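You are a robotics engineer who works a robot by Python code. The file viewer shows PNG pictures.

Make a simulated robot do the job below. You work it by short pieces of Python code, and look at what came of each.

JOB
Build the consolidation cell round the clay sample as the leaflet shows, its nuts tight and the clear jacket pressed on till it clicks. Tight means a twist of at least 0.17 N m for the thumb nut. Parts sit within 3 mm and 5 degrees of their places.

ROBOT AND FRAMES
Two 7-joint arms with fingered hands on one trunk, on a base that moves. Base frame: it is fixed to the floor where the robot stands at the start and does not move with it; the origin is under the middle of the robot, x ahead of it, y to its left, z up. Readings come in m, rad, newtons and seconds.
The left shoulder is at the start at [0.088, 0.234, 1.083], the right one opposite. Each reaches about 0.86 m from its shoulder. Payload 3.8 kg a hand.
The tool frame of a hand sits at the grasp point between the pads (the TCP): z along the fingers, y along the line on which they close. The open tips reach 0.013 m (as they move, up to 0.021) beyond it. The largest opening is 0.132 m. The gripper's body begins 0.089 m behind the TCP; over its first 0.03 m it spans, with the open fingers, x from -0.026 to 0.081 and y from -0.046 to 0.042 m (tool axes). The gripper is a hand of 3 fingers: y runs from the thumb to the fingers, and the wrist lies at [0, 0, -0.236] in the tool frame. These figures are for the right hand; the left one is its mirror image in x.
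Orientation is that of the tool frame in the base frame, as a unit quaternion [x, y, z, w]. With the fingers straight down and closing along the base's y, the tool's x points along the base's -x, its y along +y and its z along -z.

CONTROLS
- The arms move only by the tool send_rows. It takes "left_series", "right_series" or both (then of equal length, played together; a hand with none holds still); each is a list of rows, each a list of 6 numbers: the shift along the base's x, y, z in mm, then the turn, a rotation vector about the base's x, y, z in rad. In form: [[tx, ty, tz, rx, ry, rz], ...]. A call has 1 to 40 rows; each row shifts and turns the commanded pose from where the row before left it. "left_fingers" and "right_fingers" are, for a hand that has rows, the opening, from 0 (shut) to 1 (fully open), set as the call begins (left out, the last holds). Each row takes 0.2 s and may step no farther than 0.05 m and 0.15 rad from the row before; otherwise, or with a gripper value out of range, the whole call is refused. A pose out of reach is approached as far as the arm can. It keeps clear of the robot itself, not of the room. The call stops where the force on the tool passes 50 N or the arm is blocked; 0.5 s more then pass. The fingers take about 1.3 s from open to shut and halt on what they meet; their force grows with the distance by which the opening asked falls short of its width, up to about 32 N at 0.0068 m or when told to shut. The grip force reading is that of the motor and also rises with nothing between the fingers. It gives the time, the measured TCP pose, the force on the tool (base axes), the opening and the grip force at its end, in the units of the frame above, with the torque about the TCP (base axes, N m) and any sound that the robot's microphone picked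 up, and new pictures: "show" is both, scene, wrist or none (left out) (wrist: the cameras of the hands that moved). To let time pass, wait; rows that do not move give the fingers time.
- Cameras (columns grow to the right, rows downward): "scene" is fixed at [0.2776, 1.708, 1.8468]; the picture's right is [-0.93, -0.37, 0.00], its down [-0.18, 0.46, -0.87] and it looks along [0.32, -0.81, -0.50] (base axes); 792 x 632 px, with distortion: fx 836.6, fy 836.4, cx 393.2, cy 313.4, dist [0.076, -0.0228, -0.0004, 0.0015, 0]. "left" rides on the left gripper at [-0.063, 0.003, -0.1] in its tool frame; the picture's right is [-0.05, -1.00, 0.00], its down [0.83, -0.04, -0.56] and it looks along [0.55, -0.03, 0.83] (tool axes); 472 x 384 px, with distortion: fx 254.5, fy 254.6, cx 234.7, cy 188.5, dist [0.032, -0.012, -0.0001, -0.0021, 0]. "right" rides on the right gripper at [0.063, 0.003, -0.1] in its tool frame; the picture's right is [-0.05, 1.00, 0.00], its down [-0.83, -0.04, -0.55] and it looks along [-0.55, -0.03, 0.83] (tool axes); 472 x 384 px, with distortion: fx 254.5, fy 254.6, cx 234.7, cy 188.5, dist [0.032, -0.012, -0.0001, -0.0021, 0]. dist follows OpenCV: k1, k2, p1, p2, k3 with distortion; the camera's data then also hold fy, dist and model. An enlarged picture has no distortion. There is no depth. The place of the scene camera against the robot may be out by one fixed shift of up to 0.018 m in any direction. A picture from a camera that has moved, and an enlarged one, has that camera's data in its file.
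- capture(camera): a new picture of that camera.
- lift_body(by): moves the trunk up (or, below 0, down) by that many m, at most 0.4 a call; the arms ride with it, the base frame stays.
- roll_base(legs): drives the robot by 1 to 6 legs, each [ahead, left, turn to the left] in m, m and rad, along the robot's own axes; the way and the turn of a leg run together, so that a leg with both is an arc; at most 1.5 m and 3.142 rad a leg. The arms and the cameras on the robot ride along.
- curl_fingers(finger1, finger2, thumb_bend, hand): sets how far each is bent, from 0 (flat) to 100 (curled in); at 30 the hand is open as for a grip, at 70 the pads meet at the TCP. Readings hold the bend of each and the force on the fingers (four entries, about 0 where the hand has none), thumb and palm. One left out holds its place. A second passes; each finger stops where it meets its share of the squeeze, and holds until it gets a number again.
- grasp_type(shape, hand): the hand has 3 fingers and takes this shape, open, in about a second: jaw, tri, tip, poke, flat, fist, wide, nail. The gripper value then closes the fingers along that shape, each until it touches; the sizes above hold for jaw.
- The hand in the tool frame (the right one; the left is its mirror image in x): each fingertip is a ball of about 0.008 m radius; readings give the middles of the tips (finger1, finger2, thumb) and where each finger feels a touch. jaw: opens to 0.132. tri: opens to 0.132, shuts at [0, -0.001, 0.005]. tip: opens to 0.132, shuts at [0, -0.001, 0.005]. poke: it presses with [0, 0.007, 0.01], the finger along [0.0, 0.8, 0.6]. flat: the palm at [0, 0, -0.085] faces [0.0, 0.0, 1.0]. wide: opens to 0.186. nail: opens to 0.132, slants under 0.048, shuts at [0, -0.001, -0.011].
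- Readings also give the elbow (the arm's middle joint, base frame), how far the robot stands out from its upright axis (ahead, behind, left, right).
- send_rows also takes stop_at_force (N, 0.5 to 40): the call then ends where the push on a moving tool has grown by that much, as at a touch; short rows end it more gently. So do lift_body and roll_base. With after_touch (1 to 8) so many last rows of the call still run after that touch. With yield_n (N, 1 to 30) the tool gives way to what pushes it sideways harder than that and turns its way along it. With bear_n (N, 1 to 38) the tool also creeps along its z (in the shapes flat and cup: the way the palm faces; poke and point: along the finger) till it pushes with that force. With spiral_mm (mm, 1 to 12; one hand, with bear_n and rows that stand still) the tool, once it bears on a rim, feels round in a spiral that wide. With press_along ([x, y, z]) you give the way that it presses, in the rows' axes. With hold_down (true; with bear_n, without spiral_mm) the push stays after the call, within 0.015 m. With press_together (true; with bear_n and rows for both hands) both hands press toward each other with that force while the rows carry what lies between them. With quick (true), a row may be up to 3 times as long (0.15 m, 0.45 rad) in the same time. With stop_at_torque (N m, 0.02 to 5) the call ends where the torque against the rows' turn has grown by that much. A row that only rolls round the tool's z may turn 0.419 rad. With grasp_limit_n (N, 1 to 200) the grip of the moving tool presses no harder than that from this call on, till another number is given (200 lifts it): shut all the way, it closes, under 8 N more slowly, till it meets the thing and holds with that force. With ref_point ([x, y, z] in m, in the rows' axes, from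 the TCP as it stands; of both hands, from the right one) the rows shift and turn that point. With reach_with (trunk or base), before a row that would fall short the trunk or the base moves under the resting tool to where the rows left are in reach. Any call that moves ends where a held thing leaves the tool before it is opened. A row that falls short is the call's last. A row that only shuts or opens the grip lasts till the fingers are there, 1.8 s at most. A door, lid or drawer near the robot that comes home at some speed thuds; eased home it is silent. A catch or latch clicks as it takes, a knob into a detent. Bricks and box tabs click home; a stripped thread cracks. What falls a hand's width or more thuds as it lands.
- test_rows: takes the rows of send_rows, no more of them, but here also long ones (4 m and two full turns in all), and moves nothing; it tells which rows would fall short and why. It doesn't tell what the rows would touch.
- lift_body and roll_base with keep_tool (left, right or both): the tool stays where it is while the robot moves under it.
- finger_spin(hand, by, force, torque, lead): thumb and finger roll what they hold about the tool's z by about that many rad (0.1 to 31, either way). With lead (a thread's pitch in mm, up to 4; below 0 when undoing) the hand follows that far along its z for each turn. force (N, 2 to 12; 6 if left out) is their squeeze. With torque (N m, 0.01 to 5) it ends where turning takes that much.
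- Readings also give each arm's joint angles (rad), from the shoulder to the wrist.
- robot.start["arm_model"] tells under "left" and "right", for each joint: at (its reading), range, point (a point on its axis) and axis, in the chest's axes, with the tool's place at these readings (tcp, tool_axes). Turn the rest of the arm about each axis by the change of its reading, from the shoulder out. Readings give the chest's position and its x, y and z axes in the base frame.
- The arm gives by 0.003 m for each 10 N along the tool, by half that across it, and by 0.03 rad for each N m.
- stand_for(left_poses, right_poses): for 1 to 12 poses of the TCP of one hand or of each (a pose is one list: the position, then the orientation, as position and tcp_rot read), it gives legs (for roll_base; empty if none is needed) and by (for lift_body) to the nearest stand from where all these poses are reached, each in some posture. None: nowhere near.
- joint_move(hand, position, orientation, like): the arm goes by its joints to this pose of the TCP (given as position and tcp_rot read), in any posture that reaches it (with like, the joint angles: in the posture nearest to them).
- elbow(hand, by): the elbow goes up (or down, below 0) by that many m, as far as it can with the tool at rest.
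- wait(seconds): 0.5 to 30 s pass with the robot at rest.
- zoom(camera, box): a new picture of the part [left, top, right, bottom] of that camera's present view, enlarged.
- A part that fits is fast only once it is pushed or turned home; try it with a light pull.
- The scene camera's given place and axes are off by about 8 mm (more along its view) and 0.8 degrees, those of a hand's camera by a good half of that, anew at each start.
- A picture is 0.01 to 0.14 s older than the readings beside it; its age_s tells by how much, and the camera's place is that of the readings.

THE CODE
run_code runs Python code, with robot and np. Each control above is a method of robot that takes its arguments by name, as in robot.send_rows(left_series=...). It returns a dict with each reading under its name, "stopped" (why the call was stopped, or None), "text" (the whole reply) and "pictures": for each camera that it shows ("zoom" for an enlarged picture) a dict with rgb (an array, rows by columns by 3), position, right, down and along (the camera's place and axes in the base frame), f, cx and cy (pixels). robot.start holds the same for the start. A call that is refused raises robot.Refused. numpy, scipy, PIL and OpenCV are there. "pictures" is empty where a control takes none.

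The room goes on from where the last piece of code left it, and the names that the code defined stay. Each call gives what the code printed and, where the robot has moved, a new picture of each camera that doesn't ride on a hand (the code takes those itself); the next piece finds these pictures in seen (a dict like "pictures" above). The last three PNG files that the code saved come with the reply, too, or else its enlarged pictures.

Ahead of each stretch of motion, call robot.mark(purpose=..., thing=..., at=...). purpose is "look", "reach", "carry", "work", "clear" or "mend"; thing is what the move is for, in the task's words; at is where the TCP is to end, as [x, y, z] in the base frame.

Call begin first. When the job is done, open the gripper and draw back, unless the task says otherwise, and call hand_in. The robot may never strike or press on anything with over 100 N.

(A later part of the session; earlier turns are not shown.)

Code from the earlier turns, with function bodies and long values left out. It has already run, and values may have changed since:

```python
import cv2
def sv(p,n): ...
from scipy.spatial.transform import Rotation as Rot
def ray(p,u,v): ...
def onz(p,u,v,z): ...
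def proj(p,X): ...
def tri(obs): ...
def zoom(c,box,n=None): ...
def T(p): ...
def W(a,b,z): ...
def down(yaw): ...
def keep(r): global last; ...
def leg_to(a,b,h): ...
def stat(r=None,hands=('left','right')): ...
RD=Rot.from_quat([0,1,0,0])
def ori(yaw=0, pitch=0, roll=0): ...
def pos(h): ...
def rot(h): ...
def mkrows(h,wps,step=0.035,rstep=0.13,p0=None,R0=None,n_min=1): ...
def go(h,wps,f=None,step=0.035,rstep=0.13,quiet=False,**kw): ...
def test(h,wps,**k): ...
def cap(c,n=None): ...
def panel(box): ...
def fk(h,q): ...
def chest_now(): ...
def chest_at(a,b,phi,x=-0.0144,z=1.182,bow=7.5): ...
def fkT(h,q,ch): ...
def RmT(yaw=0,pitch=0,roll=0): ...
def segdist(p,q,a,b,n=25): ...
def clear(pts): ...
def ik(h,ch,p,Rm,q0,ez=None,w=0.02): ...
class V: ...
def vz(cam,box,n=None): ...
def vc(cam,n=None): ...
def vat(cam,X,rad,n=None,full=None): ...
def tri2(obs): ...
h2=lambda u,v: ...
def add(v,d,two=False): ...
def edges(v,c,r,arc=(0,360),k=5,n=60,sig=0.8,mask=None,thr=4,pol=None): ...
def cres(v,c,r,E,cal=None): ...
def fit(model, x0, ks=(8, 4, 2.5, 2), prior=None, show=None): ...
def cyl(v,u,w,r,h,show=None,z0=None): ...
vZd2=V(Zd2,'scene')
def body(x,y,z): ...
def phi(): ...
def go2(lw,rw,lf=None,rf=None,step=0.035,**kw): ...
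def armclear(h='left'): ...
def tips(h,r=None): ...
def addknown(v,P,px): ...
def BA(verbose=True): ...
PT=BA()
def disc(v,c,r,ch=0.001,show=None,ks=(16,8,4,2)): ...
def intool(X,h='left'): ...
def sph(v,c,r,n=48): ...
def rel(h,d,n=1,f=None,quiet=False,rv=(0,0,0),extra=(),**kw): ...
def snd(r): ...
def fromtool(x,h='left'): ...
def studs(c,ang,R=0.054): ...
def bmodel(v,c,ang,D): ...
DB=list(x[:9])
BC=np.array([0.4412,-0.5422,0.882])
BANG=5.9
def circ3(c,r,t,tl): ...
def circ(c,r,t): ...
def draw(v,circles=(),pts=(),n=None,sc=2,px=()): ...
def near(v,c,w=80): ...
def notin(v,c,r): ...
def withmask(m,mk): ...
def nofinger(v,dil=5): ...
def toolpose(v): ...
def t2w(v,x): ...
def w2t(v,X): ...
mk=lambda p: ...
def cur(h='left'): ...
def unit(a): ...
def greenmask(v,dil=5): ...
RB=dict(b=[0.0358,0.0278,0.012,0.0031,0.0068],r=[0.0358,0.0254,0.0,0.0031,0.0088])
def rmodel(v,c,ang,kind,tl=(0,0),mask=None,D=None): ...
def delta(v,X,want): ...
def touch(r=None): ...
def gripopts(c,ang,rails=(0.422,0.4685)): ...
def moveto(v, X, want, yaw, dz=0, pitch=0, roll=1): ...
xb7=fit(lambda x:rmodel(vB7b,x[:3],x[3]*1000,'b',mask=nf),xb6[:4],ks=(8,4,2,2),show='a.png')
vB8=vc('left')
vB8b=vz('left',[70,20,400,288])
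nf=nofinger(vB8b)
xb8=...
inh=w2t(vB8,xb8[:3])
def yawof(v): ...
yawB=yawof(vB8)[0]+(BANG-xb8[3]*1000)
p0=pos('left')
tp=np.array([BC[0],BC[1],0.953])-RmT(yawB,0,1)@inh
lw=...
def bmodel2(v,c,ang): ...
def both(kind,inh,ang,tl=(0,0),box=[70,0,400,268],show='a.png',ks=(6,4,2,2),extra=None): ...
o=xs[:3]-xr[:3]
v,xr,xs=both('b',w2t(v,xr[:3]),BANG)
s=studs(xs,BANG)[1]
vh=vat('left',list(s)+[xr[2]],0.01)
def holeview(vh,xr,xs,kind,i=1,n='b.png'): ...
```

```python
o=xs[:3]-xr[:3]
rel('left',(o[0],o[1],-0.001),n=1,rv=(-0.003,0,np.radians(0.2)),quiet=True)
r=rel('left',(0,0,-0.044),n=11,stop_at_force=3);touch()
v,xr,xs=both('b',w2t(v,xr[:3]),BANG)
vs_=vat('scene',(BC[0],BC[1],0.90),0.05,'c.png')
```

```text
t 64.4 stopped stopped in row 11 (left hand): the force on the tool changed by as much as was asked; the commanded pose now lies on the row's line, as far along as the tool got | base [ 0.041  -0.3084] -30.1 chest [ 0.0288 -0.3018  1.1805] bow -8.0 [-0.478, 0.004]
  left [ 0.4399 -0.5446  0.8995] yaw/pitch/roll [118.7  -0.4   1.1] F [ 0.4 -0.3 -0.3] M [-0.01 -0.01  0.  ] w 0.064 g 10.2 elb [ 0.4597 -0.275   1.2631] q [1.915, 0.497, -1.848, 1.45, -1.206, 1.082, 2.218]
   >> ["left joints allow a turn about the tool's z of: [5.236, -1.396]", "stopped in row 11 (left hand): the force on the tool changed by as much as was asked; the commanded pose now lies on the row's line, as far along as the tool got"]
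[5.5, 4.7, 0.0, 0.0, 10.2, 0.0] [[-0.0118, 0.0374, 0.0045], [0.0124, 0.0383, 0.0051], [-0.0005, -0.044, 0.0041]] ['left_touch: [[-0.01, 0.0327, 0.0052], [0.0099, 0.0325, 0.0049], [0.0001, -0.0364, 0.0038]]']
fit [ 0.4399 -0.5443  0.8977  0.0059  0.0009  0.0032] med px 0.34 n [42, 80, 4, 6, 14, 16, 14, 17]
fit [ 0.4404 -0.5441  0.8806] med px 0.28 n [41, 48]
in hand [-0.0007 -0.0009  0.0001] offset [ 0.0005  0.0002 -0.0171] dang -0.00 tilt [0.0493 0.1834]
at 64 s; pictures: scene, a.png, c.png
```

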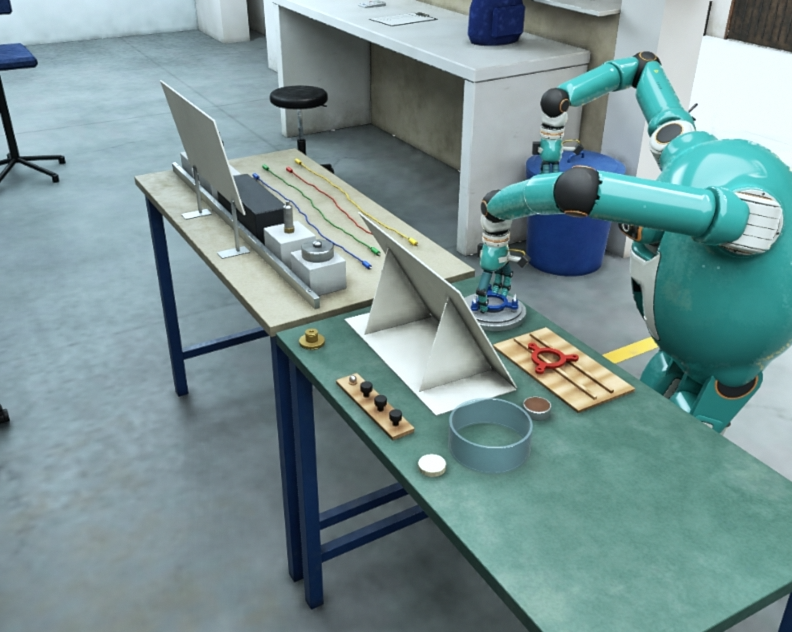

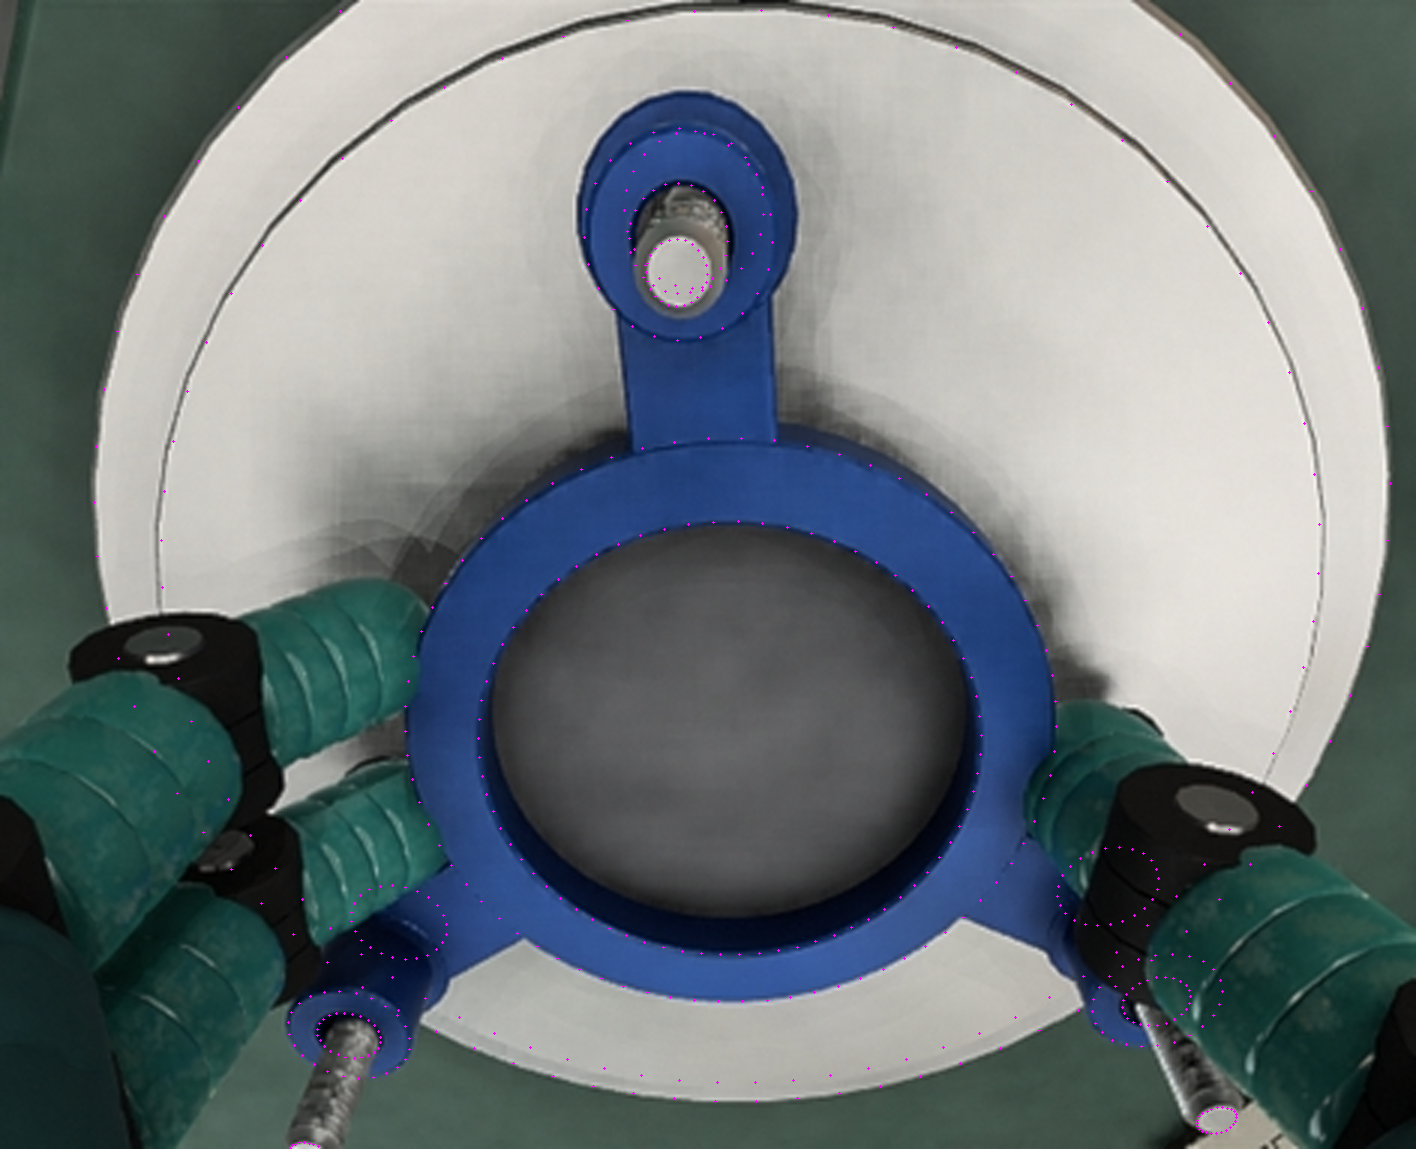

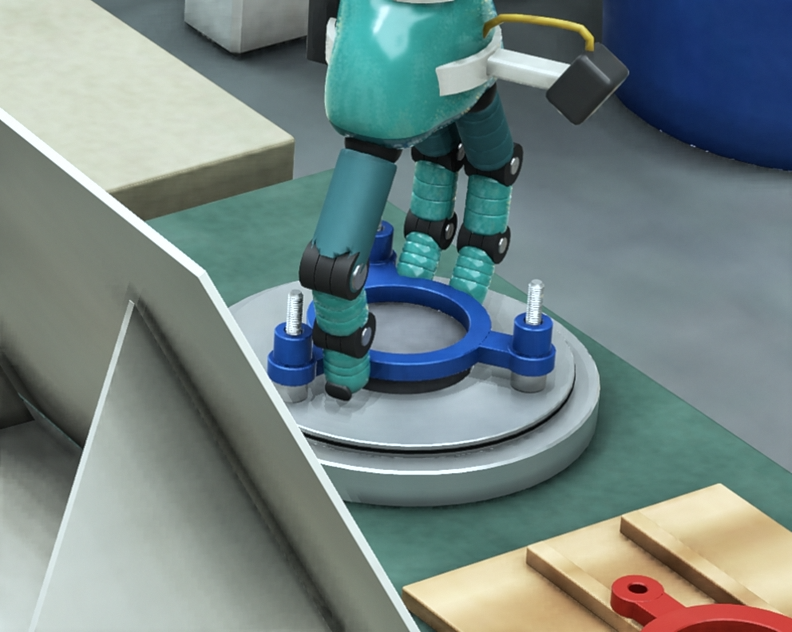

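```python
zt=0.8605
Jk=cyl(vZd2,424,260,0.0765,0.058);Wh=cyl(vZd2,150,448,0.025,0.01)
smp=PT['smp'].copy()
robot.mark(purpose='clear',thing='blue guide ring',at=list(W(0.44,-0.544,0.96)))
rel('left',(0,0,0),n=1,f=0.58,quiet=True)
p0=cur()
robot.mark(purpose='reach',thing='clay sample',at=list(W(smp[0],smp[1],0.8805)))
lw=[((p0[0],p0[1],0.955),None,0.02),((0.50,-0.25,0.975),ori(75,0,1)),((smp[0],smp[1],0.925),ori(60,0,1),0.03)]
go('left',lw)
vM1=vc('left','l.png');vM1b=vat('left',smp,0.04,full=vM1)
xm=fit(lambda x:[(vM1b,x[:3],0.025,dict(n=90,pol=(0,1,1)))],smp,ks=(16,8,4,2))
x2=fit(lambda x:[(vM1b,(xm[0],xm[1],xm[2]),x[0],dict(n=90,pol=(-1,-1,-1)))],[0.027],ks=(6,4,2))
draw(vM1b,[list(xm)+[0.025],list(xm)+[x2[0]],list(xm[:2])+[xm[2]-0.02,x2[0]]],n='a.png');print(w2t(vM1,xm))
vs_=vat('scene',(BC[0],BC[1],0.90),0.05,'c.png')
```

```text
fit [ 0.7317 -0.1376  0.0756  0.0572] med px 0.22 n [60, 32]
fit [ 0.8551 -0.1385  0.0247  0.0099] med px 0.09 n [60, 55]
t 69.5 stopped None | base [ 0.041  -0.3084] -30.1 chest [ 0.0283 -0.3017  1.1808] bow -7.9 [-0.478, 0.004]
  left [ 0.5923 -0.1792  0.9254] yaw/pitch/roll [60.   0.2  1.3] F [-0.1  0.7 -0.2] M [ 0.01 -0.02 -0.03] w 0.0764 g 0.1 elb [0.4453 0.0444 1.2841] q [1.775, 1.532, -1.916, 1.854, -1.351, 1.141, 0.571]
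fit [ 0.5883 -0.1814  0.8798] med px 0.08 n [90]
fit [0.0261] med px 0.16 n [89]
[0.0039 0.0021 0.0442]
at 69 s; pictures: scene, l.png, a.png, c.png
```

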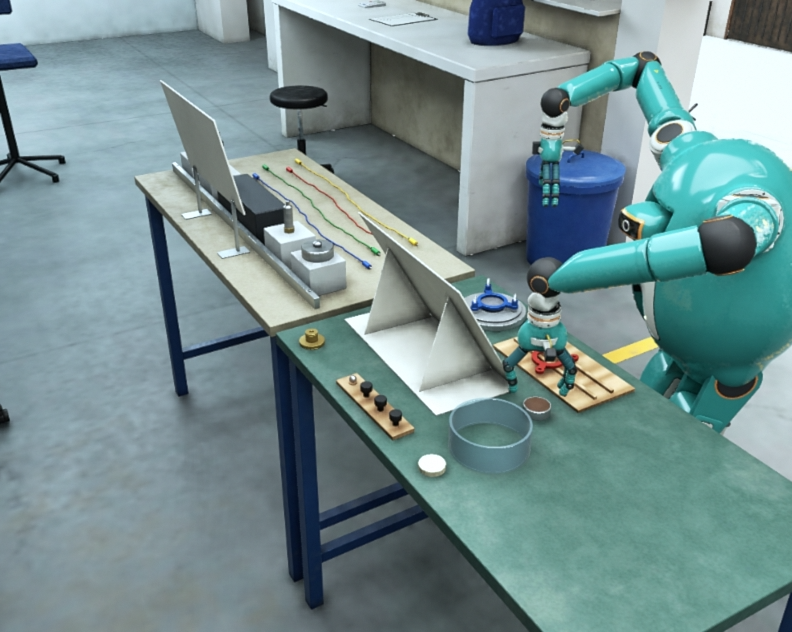

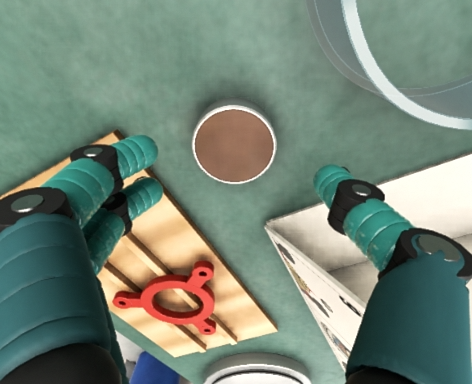

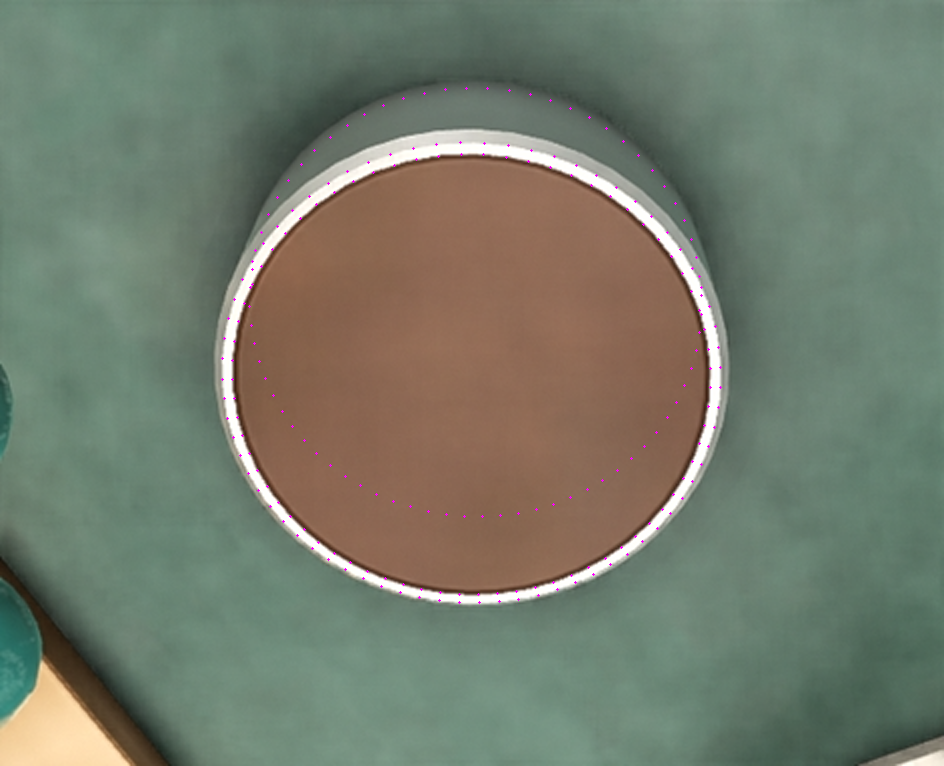

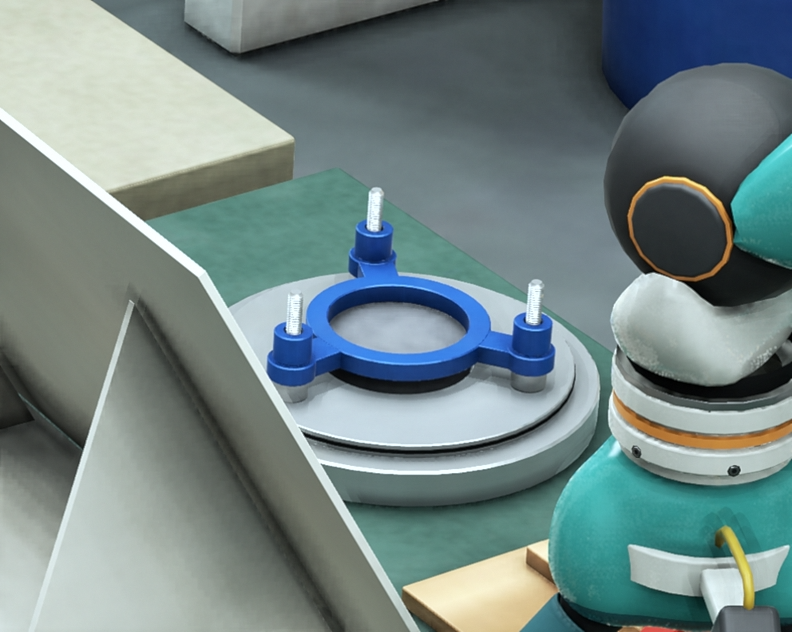

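```python
d=delta(vM1,xm,[0,-0.0005,0.0]);print(d)
rel('left',(d[0],d[1],d[2]+0.012),n=3,quiet=True,f=0.53,extra=[(0,0,-0.006),(0,0,-0.006)])
def clay(c,show='a.png',tilt=False,ks=(16,8,4,2)):
    v=vat('left',c,0.04)
    if tilt: x=fit(lambda x:[(v,x[:5],0.025,dict(n=90,pol=(0,1,1)))],list(c)+[0,0],ks=ks,show=show)
    else: x=fit(lambda x:[(v,x[:3],0.025,dict(n=90,pol=(0,1,1)))],c,ks=ks,show=show)
    print('in tool',w2t(v,x[:3]));return v,x
v,xm2=clay(xm);stat(None,('left',))
```

```text
[-0.0051 -0.0017 -0.0441]
fit [ 0.5887 -0.1818  0.8799] med px 0.09 n [90]
in tool [-0.0023 -0.0016  0.0004]
t 70.8 stopped None | base [ 0.041  -0.3084] -30.1 chest [ 0.0279 -0.3014  1.1813] bow -7.8 [-0.478, 0.004]
  left [ 0.585  -0.1818  0.8804] yaw/pitch/roll [60.1  0.1  1.2] F [-0.5  0.5 -0.5] M [-0.02  0.01  0.  ] w 0.069 g 0.0 elb [0.4578 0.0368 1.2723] q [1.71, 1.477, -1.963, 1.855, -1.407, 1.028, 0.618]
at 71 s; pictures: scene, a.png
```

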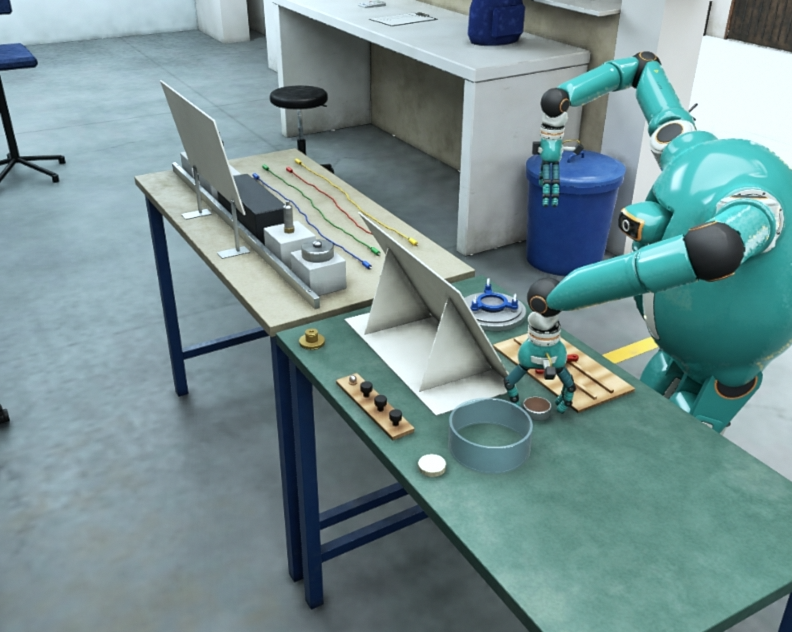

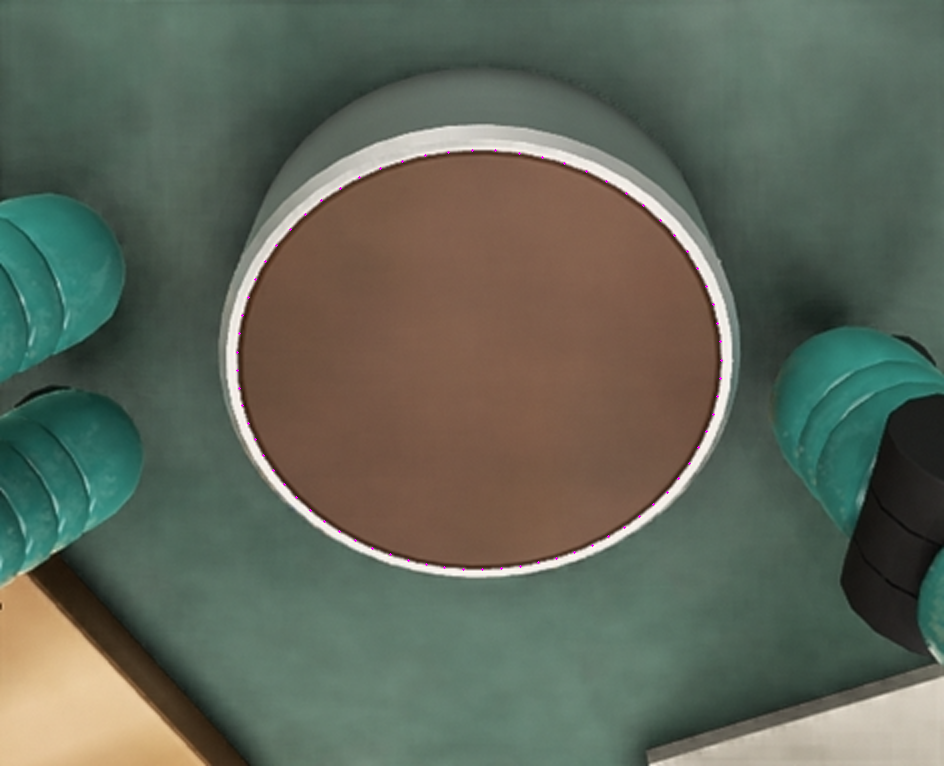

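```python
def ease(rows):
    l_=np.array(rows[-1]);f_=np.array(rows[0]);
    if np.linalg.norm(l_[:3])>8 or np.linalg.norm(l_[3:])>0.04: rows=rows[:-1]+[[float(x) for x in l_*k] for k in (0.55,0.3,0.15)]
    return rows
def go(h,wps,f=None,step=0.035,rstep=0.13,quiet=False,p0=None,**kw):
    rows=ease(mkrows(h,wps,step,rstep,p0=p0 if p0 is not None else (cur(h) if h=='left' else None)))
    a={h+'_series':rows}
    if f is not None: a[h+'_fingers']=float(f)
    r=keep(robot.send_rows(**a,**kw))
    if not quiet: stat(r,(h,));snd(r)
    return r
d=delta(v,xm2,[0,-0.0005,0.0]);print(d)
rel('left',d,n=1,quiet=True)
r=rel('left',(0,0,0),n=2,f=0,grasp_limit_n=10);touch()
v,xm3=clay(xm2,tilt=True)
robot.mark(purpose='carry',thing='clay sample',at=list(W(BC[0],BC[1],0.912)))
r=rel('left',(0,0,0.02),n=3);touch()
v,xm4=clay(xm3[:3]+[0,0,0.02],tilt=True,show='b.png');inh=w2t(v,xm4[:3])
```

```text
[ 0.0021  0.0014 -0.0004]
t 73.0 stopped None | base [ 0.041  -0.3084] -30.1 chest [ 0.0278 -0.3014  1.1813] bow -7.8 [-0.478, 0.004]
  left [ 0.5877 -0.181   0.8792] yaw/pitch/roll [60.1  0.1  1.2] F [-0.2  0.5  1.1] M [0.02 0.03 0.03] w 0.0468 g 9.9 elb [0.4592 0.0357 1.2717] q [1.705, 1.477, -1.963, 1.848, -1.403, 1.028, 0.609]
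   >> ["left joints allow a turn about the tool's z of: [3.491, -2.443]"]
[4.7, 4.4, 0.0, 0.1, 9.1, 0.0] [[-0.0125, 0.031, 0.0049], [0.0123, 0.0315, 0.0048], [0.0002, -0.0327, 0.0043]] ['left_touch: [[-0.01, 0.0269, 0.0048], [0.0098, 0.0259, 0.0053], [0.0005, -0.0268, 0.0039]]']
fit [ 0.5866 -0.1812  0.8805 -0.0008 -0.0027] med px 0.06 n [90]
in tool [-0.0003  0.0013 -0.0005]
t 74.1 stopped None | base [ 0.041  -0.3084] -30.1 chest [ 0.0279 -0.3013  1.1813] bow -7.8 [-0.478, 0.004]
  left [ 0.5873 -0.1808  0.9004] yaw/pitch/roll [60.1  0.   1.1] F [ 0.   0.  -2.5] M [ 0.03 -0.   -0.01] w 0.0467 g 10.1 elb [0.4543 0.0418 1.2771] q [1.74, 1.504, -1.943, 1.862, -1.384, 1.079, 0.6]
   >> ["left joints allow a turn about the tool's z of: [3.491, -2.443]"]
[4.8, 4.7, 0.0, 0.0, 9.3, 0.1] [[-0.0125, 0.031, 0.0049], [0.0115, 0.03, 0.0047], [0.0002, -0.0327, 0.0043]] ['left_touch: [[-0.01, 0.0253, 0.0043], [0.0097, 0.0253, 0.0049], [0.0001, -0.0267, 0.0033]]']
fit [ 0.5871 -0.1811  0.901  -0.0052 -0.0052] med px 0.08 n [90]
in tool [-0.0004  0.0009 -0.0004]
at 74 s; pictures: scene, a.png, b.png
```

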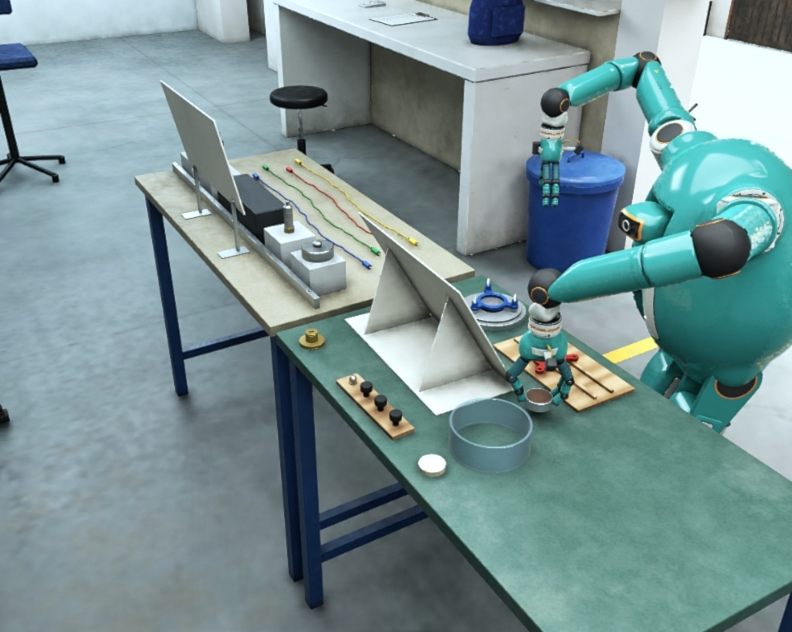

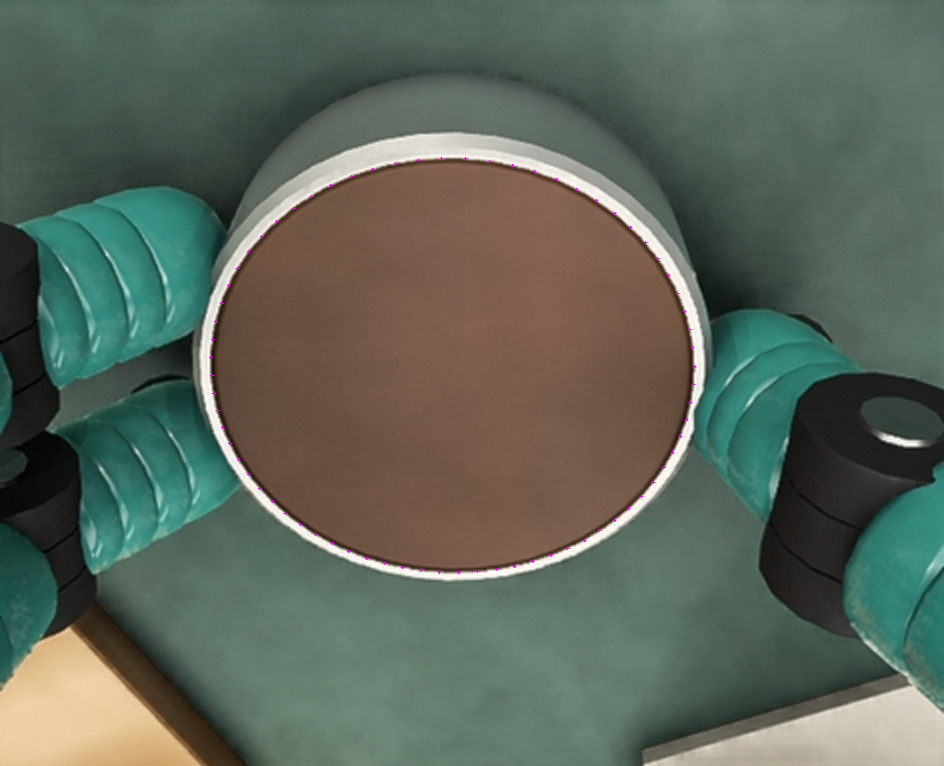

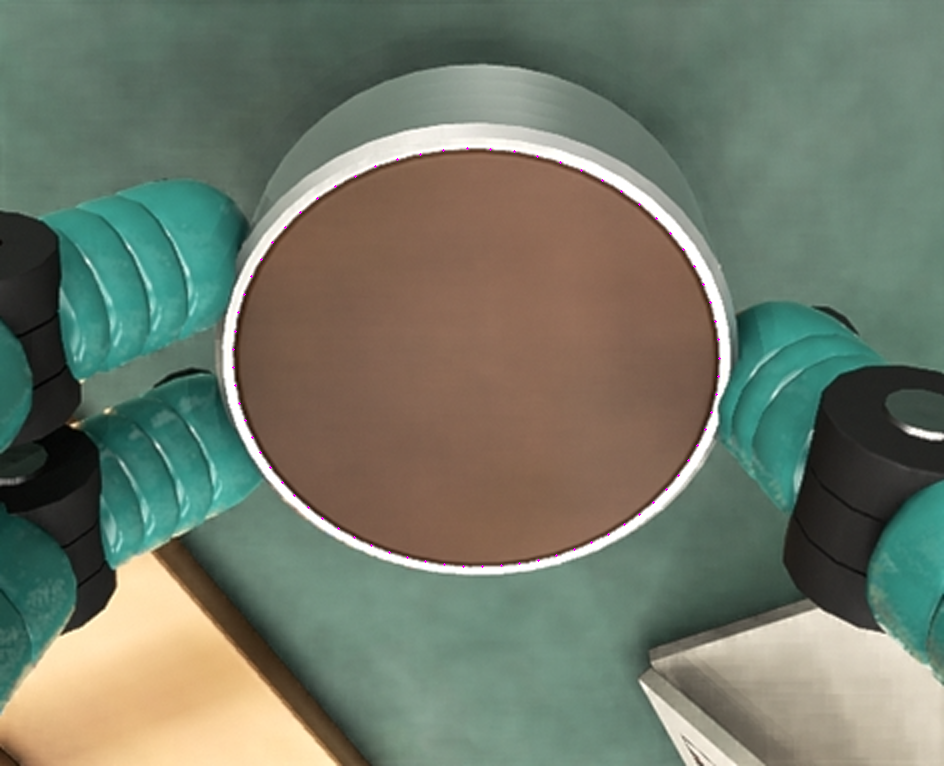

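```python
BC=np.array([0.441,-0.5433,0.8815])
tp=np.array([BC[0],BC[1],0.927])-RmT(73,0,1.1)@inh
go('left',[((0.52,-0.22,0.965),ori(63,0,1.1),0.03),((tp[0]+0.003,tp[1]+0.015,0.968),ori(73,0,1.1),0.035),((tp[0],tp[1],0.952),None,0.012),(tp,None,0.013)]);touch()
def smp_blue(inh):
    v=vz('left',[70,0,400,268]);nf=nofinger(v)
    c=t2w(v,inh)
    x=fit(lambda x:[(v,x[:5],0.025,dict(n=90,pol=(0,1,1)))],list(c)+[0,0],ks=(6,4,2))
    m1=notin(v,x[:3],0.0275);m2=notin(v,x[:3]-[0,0,0.02],0.0275);mk=lambda p:nf(p) and m1(p) and m2(p)
    xr=fit(lambda x:rmodel(v,x[:3],x[3]*1000,'b',mask=mk),[BC[0],BC[1],0.898,BANG/1000],ks=(10,6,4,2,2))
    draw(v,[list(c)+[r] for vv,c,r,kw in rmodel(v,xr[:3],xr[3]*1000,'b')]+[list(x)+[0.025],[x[0]+0.02*x[3],x[1]+0.02*x[4],x[2]-0.019,0.027]],n='a.png',sc=3)
    bot=np.array([x[0]+0.02*x[3],x[1]+0.02*x[4],x[2]-0.02])
    print('in hand',w2t(v,x[:3]),'offset',xr[:3]-bot,'tilt',np.degrees(x[3:]));return v,x,xr,xr[:3]-bot
v,xm,xr,o=smp_blue(inh)
```

```text
t 78.4 stopped None | base [ 0.041  -0.3084] -30.1 chest [ 0.0281 -0.3015  1.1813] bow -7.8 [-0.478, 0.004]
  left [ 0.4407 -0.5423  0.9245] yaw/pitch/roll [73.   0.3  0.8] F [-0.2 -1.  -1.4] M [ 0.01 -0.   -0.01] w 0.0465 g 10.1 elb [ 0.4629 -0.2634  1.2717] q [1.916, 0.536, -1.775, 1.47, -1.225, 1.157, 1.431]
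   >> ["left joints allow a turn about the tool's z of: [4.363, -2.094]"]
[4.7, 4.6, 0.1, 0.1, 9.0, 0.0] [[-0.0125, 0.031, 0.0049], [0.0115, 0.03, 0.0047], [0.0002, -0.0327, 0.0043]] ['left_touch: [[-0.0094, 0.0249, 0.0048], [0.0092, 0.0242, 0.0052], [0.0006, -0.0263, 0.0039]]']
fit [ 0.4418 -0.542   0.9253 -0.0035 -0.0168] med px 0.04 n [90]
fit [ 0.4415 -0.5431  0.8983  0.0055] med px 0.42 n [26, 0, 18, 16, 8, 18, 20, 18]
in hand [-0.0004  0.0008 -0.0003] offset [-0.0003 -0.0007 -0.007 ] tilt [-0.2021 -0.9633]
at 78 s; pictures: scene, a.png
```

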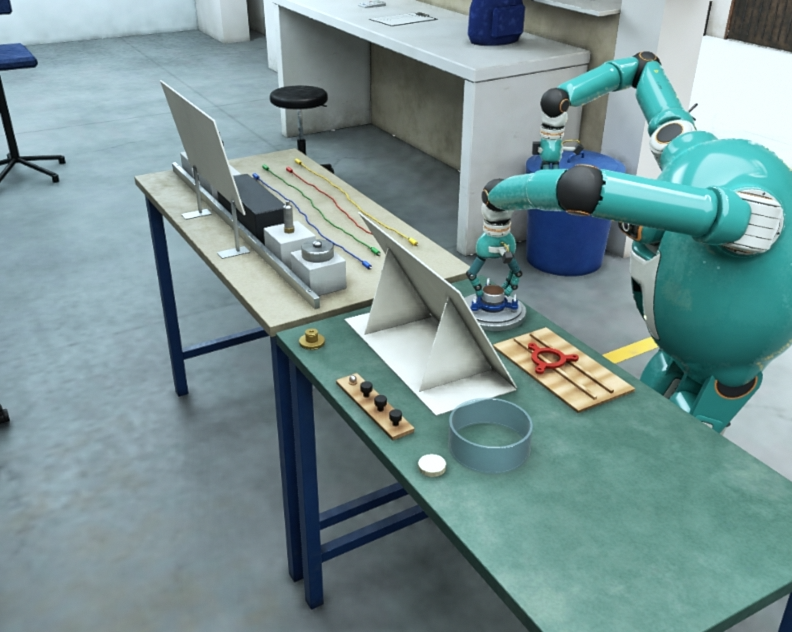

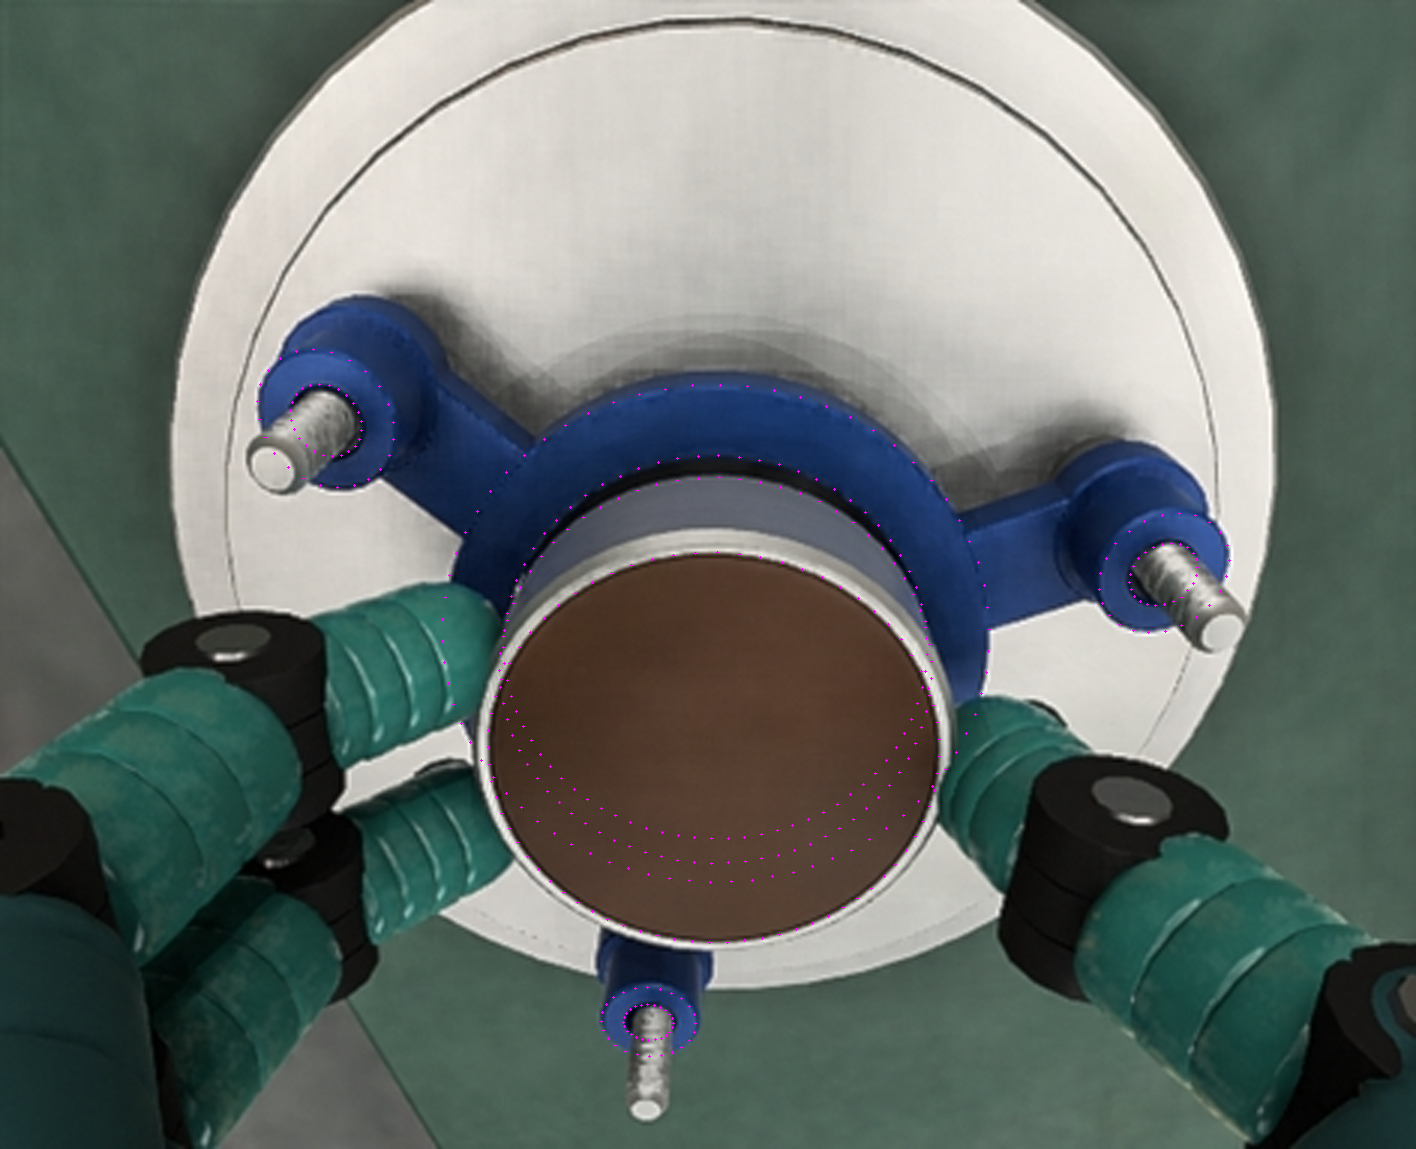

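```python
o=xr[:3]-xm[:3]
rel('left',(o[0],o[1],-0.004),n=2,rv=(0.012,-0.003,0),quiet=True)
r=rel('left',(0,0,-0.015),n=6,stop_at_force=2.5);touch()
v,xm,xr,o=smp_blue(w2t(v,xm[:3]))
vs_=vat('scene',(BC[0],BC[1],0.90),0.05,'c.png')
```

```text
t 80.7 stopped stopped in row 6 (left hand): the force on the tool changed by as much as was asked; the commanded pose now lies on the row's line, as far along as the tool got | base [ 0.041  -0.3084] -30.1 chest [ 0.0279 -0.3014  1.1813] bow -7.8 [-0.479, 0.003]
  left [ 0.4421 -0.5449  0.9115] yaw/pitch/roll [72.9 -0.4  1. ] F [0.2 0.7 0.1] M [ 0.01  0.03 -0.02] w 0.0465 g 9.7 elb [ 0.46   -0.2743  1.2628] q [1.897, 0.506, -1.785, 1.442, -1.234, 1.155, 1.429]
   >> ["left joints allow a turn about the tool's z of: [4.363, -2.094]", "stopped in row 6 (left hand): the force on the tool changed by as much as was asked; the commanded pose now lies on the row's line, as far along as the tool got"]
[4.8, 6.3, 0.0, 0.0, 9.5, 0.1] [[-0.0125, 0.031, 0.0049], [0.0115, 0.03, 0.0047], [0.0002, -0.0327, 0.0043]] ['left_touch: [[-0.0098, 0.0252, 0.0051], [0.0114, 0.0262, 0.0068], [0.0, -0.0269, 0.0049]]']
fit [ 0.4405 -0.5433  0.9128 -0.0034  0.0003] med px 0.03 n [90]
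fit [ 0.4407 -0.5427  0.8989  0.0056] med px 0.44 n [23, 0, 21, 16, 8, 15, 20, 18]
in hand [-0.0004  0.0006 -0.0003] offset [0.0003 0.0005 0.0061] tilt [-0.1961  0.0196]
at 81 s; pictures: scene, a.png, c.png
```

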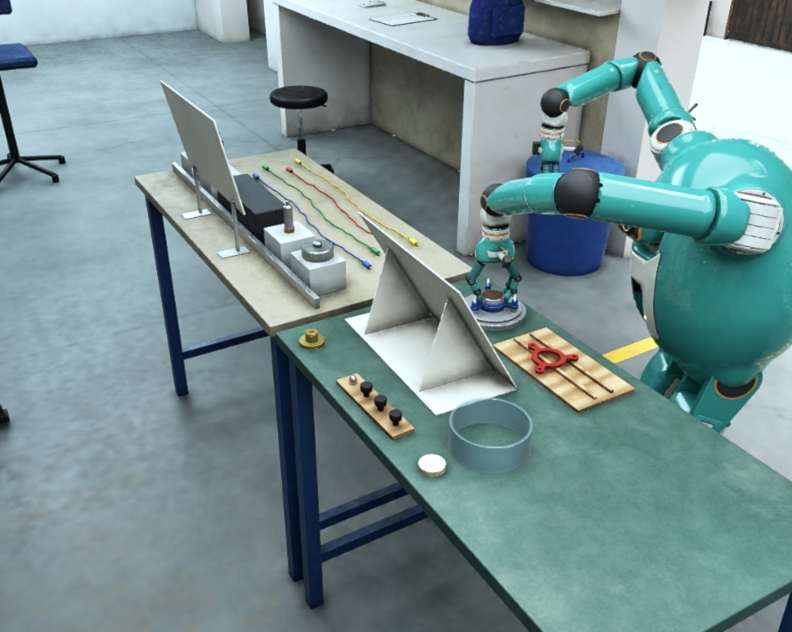

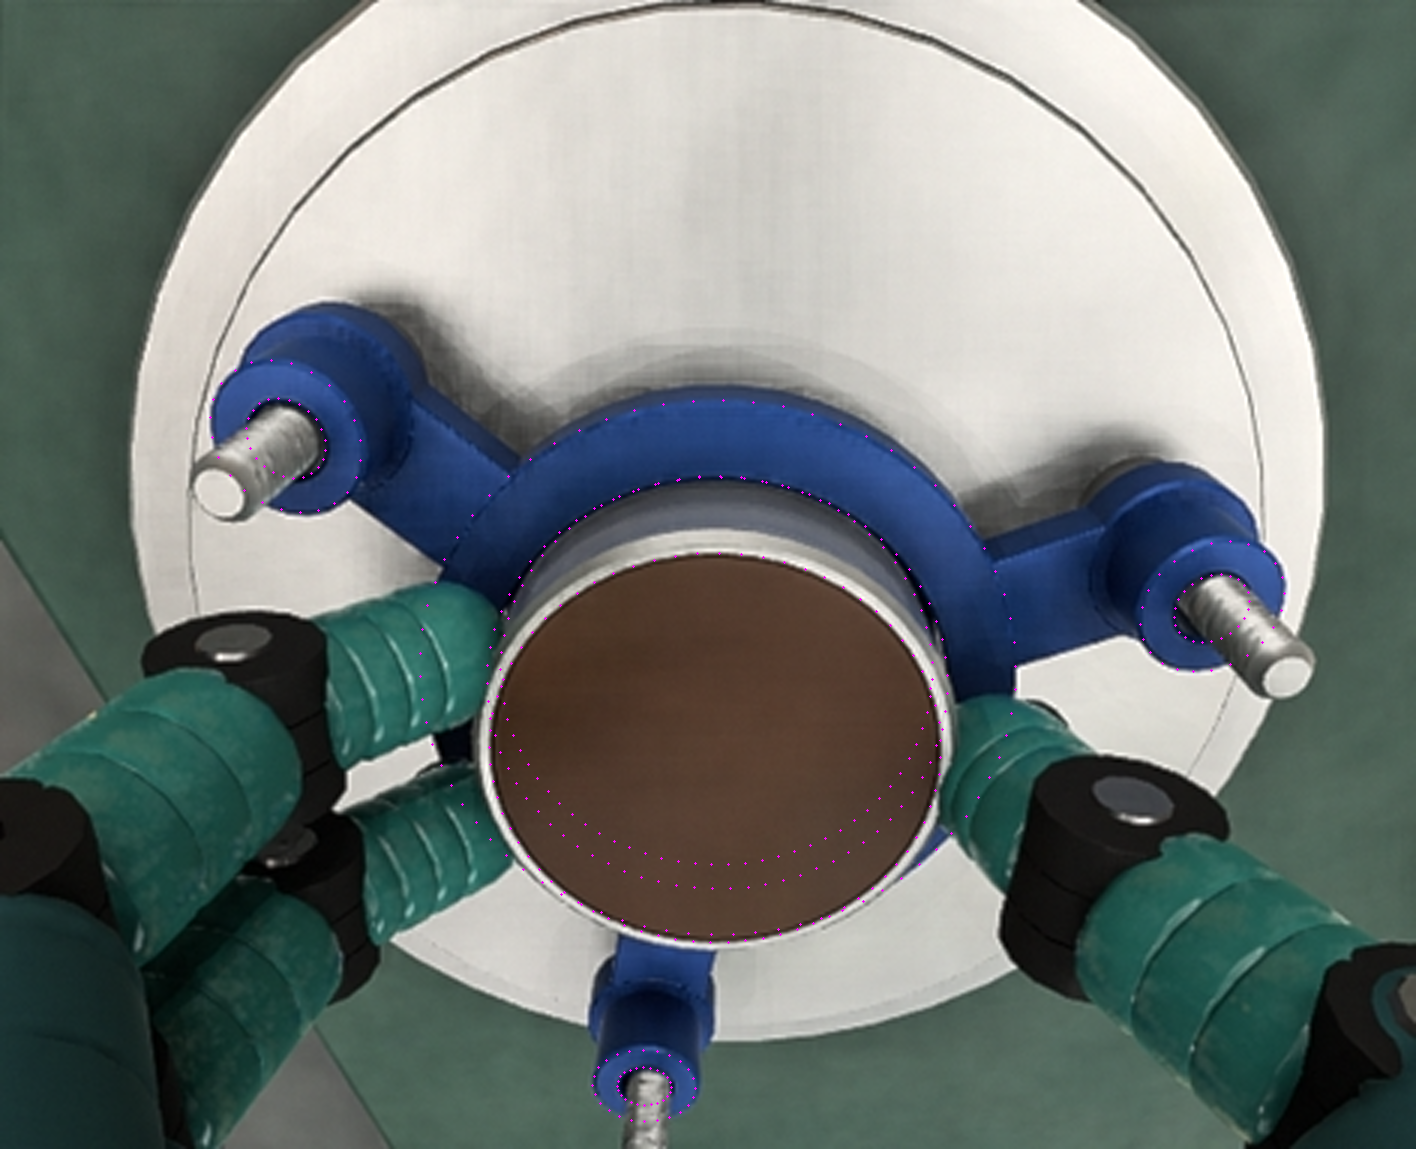

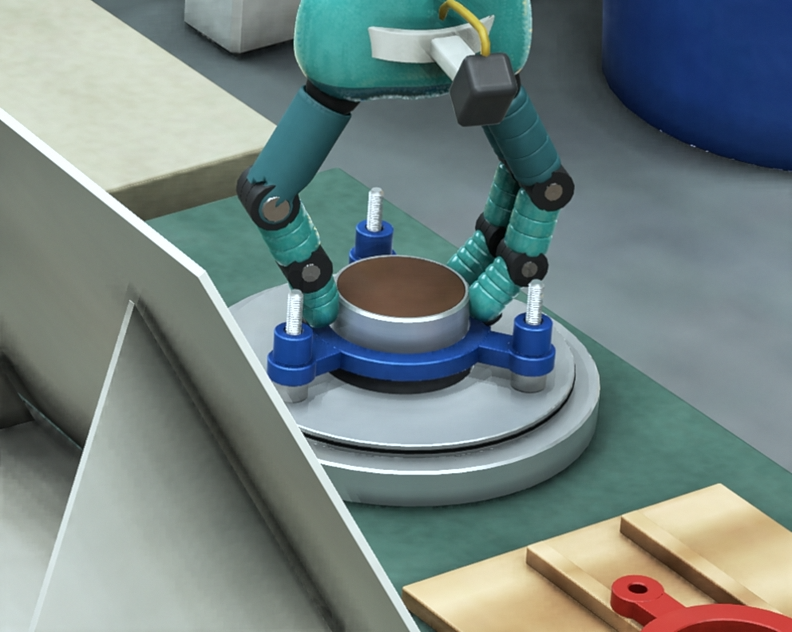

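```python
robot.mark(purpose='clear',thing='clay sample',at=list(W(BC[0],BC[1],0.96)))
rel('left',(0,0,0.001),n=1,f=0.5,quiet=True)
v,xm,xr,o=smp_blue(w2t(v,xm[:3]-[0,0,0.003]))
print('sample top over blue ring top',xm[2]-xr[2])
if abs(xm[2]-xr[2]-0.011)<0.0015:
    crd=np.array([0.4626,-0.3009,0.884]);ard=30.1
    yawR=ard-23+90;want=np.array([0.001,-0.0095,0.0012])
    tp=crd-RmT(yawR,0,1)@want;p0=cur()
    robot.mark(purpose='reach',thing='red clamp ring',at=list(W(*tp)))
    go('left',[((p0[0],p0[1],0.958),None,0.02),((tp[0],tp[1]-0.03,0.955),ori(yawR,0,1)),(tp+[0,0,0.03],None,0.02)],f=0.72)
    vD1=vz('left',[70,20,400,288]);nf=nofinger(vD1)
    xd=fit(lambda x:rmodel(vD1,x[:3],x[3]*1000,'r',mask=nf),list(crd)+[ard/1000],ks=(8,4,2,2))
    x=fit(lambda x:rmodel(vD1,x[:3],x[3]*1000,'r',mask=nf,D=[x[4],x[5],0,x[6],x[7]]),list(xd)+[0.0358,0.0254,0.0033,0.0088],ks=(3,2,2),show='b.png');print(x*1000)
    print(w2t(vD1,xd[:3]))
```

```text
fit [ 0.4409 -0.5436  0.91    0.0003 -0.0019] med px 0.04 n [90]
fit [ 0.4407 -0.5437  0.8984  0.0055] med px 0.35 n [24, 0, 17, 18, 10, 16, 16, 18]
in hand [-0.0002  0.0005  0.0029] offset [-0.0003 -0.      0.0084] tilt [ 0.0147 -0.1062]
sample top over blue ring top 0.011636375419057265
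t 84.9 stopped None | base [ 0.041  -0.3084] -30.1 chest [ 0.0277 -0.3012  1.1815] bow -7.8 [-0.479, 0.003]
  left [ 0.4522 -0.3029  0.9149] yaw/pitch/roll [97.2  0.3  1. ] F [-0.1  0.1  0.2] M [ 0.03 -0.01  0.  ] w 0.0935 g 0.1 elb [ 0.4827 -0.0463  1.3092] q [1.929, 1.232, -1.984, 2.206, -1.484, 1.012, 1.89]
   >> ["left joints allow a turn about the tool's z of: [4.887, -1.047]"]
fit [ 0.4639 -0.3015  0.884   0.0316] med px 0.27 n [52, 80, 10, 20, 11, 13, 17, 17]
fit [ 0.4642 -0.3021  0.8832  0.0321  0.0357  0.0257  0.0038  0.0094] med px 0.31 n [73, 79, 24, 16, 24, 21, 24, 20]
[ 464.1589 -302.0591  883.2167   32.051    35.6569   25.6678    3.7628    9.4156]
[ 0.0016 -0.0113  0.031 ]
at 85 s; pictures: scene, a.png, b.png
```

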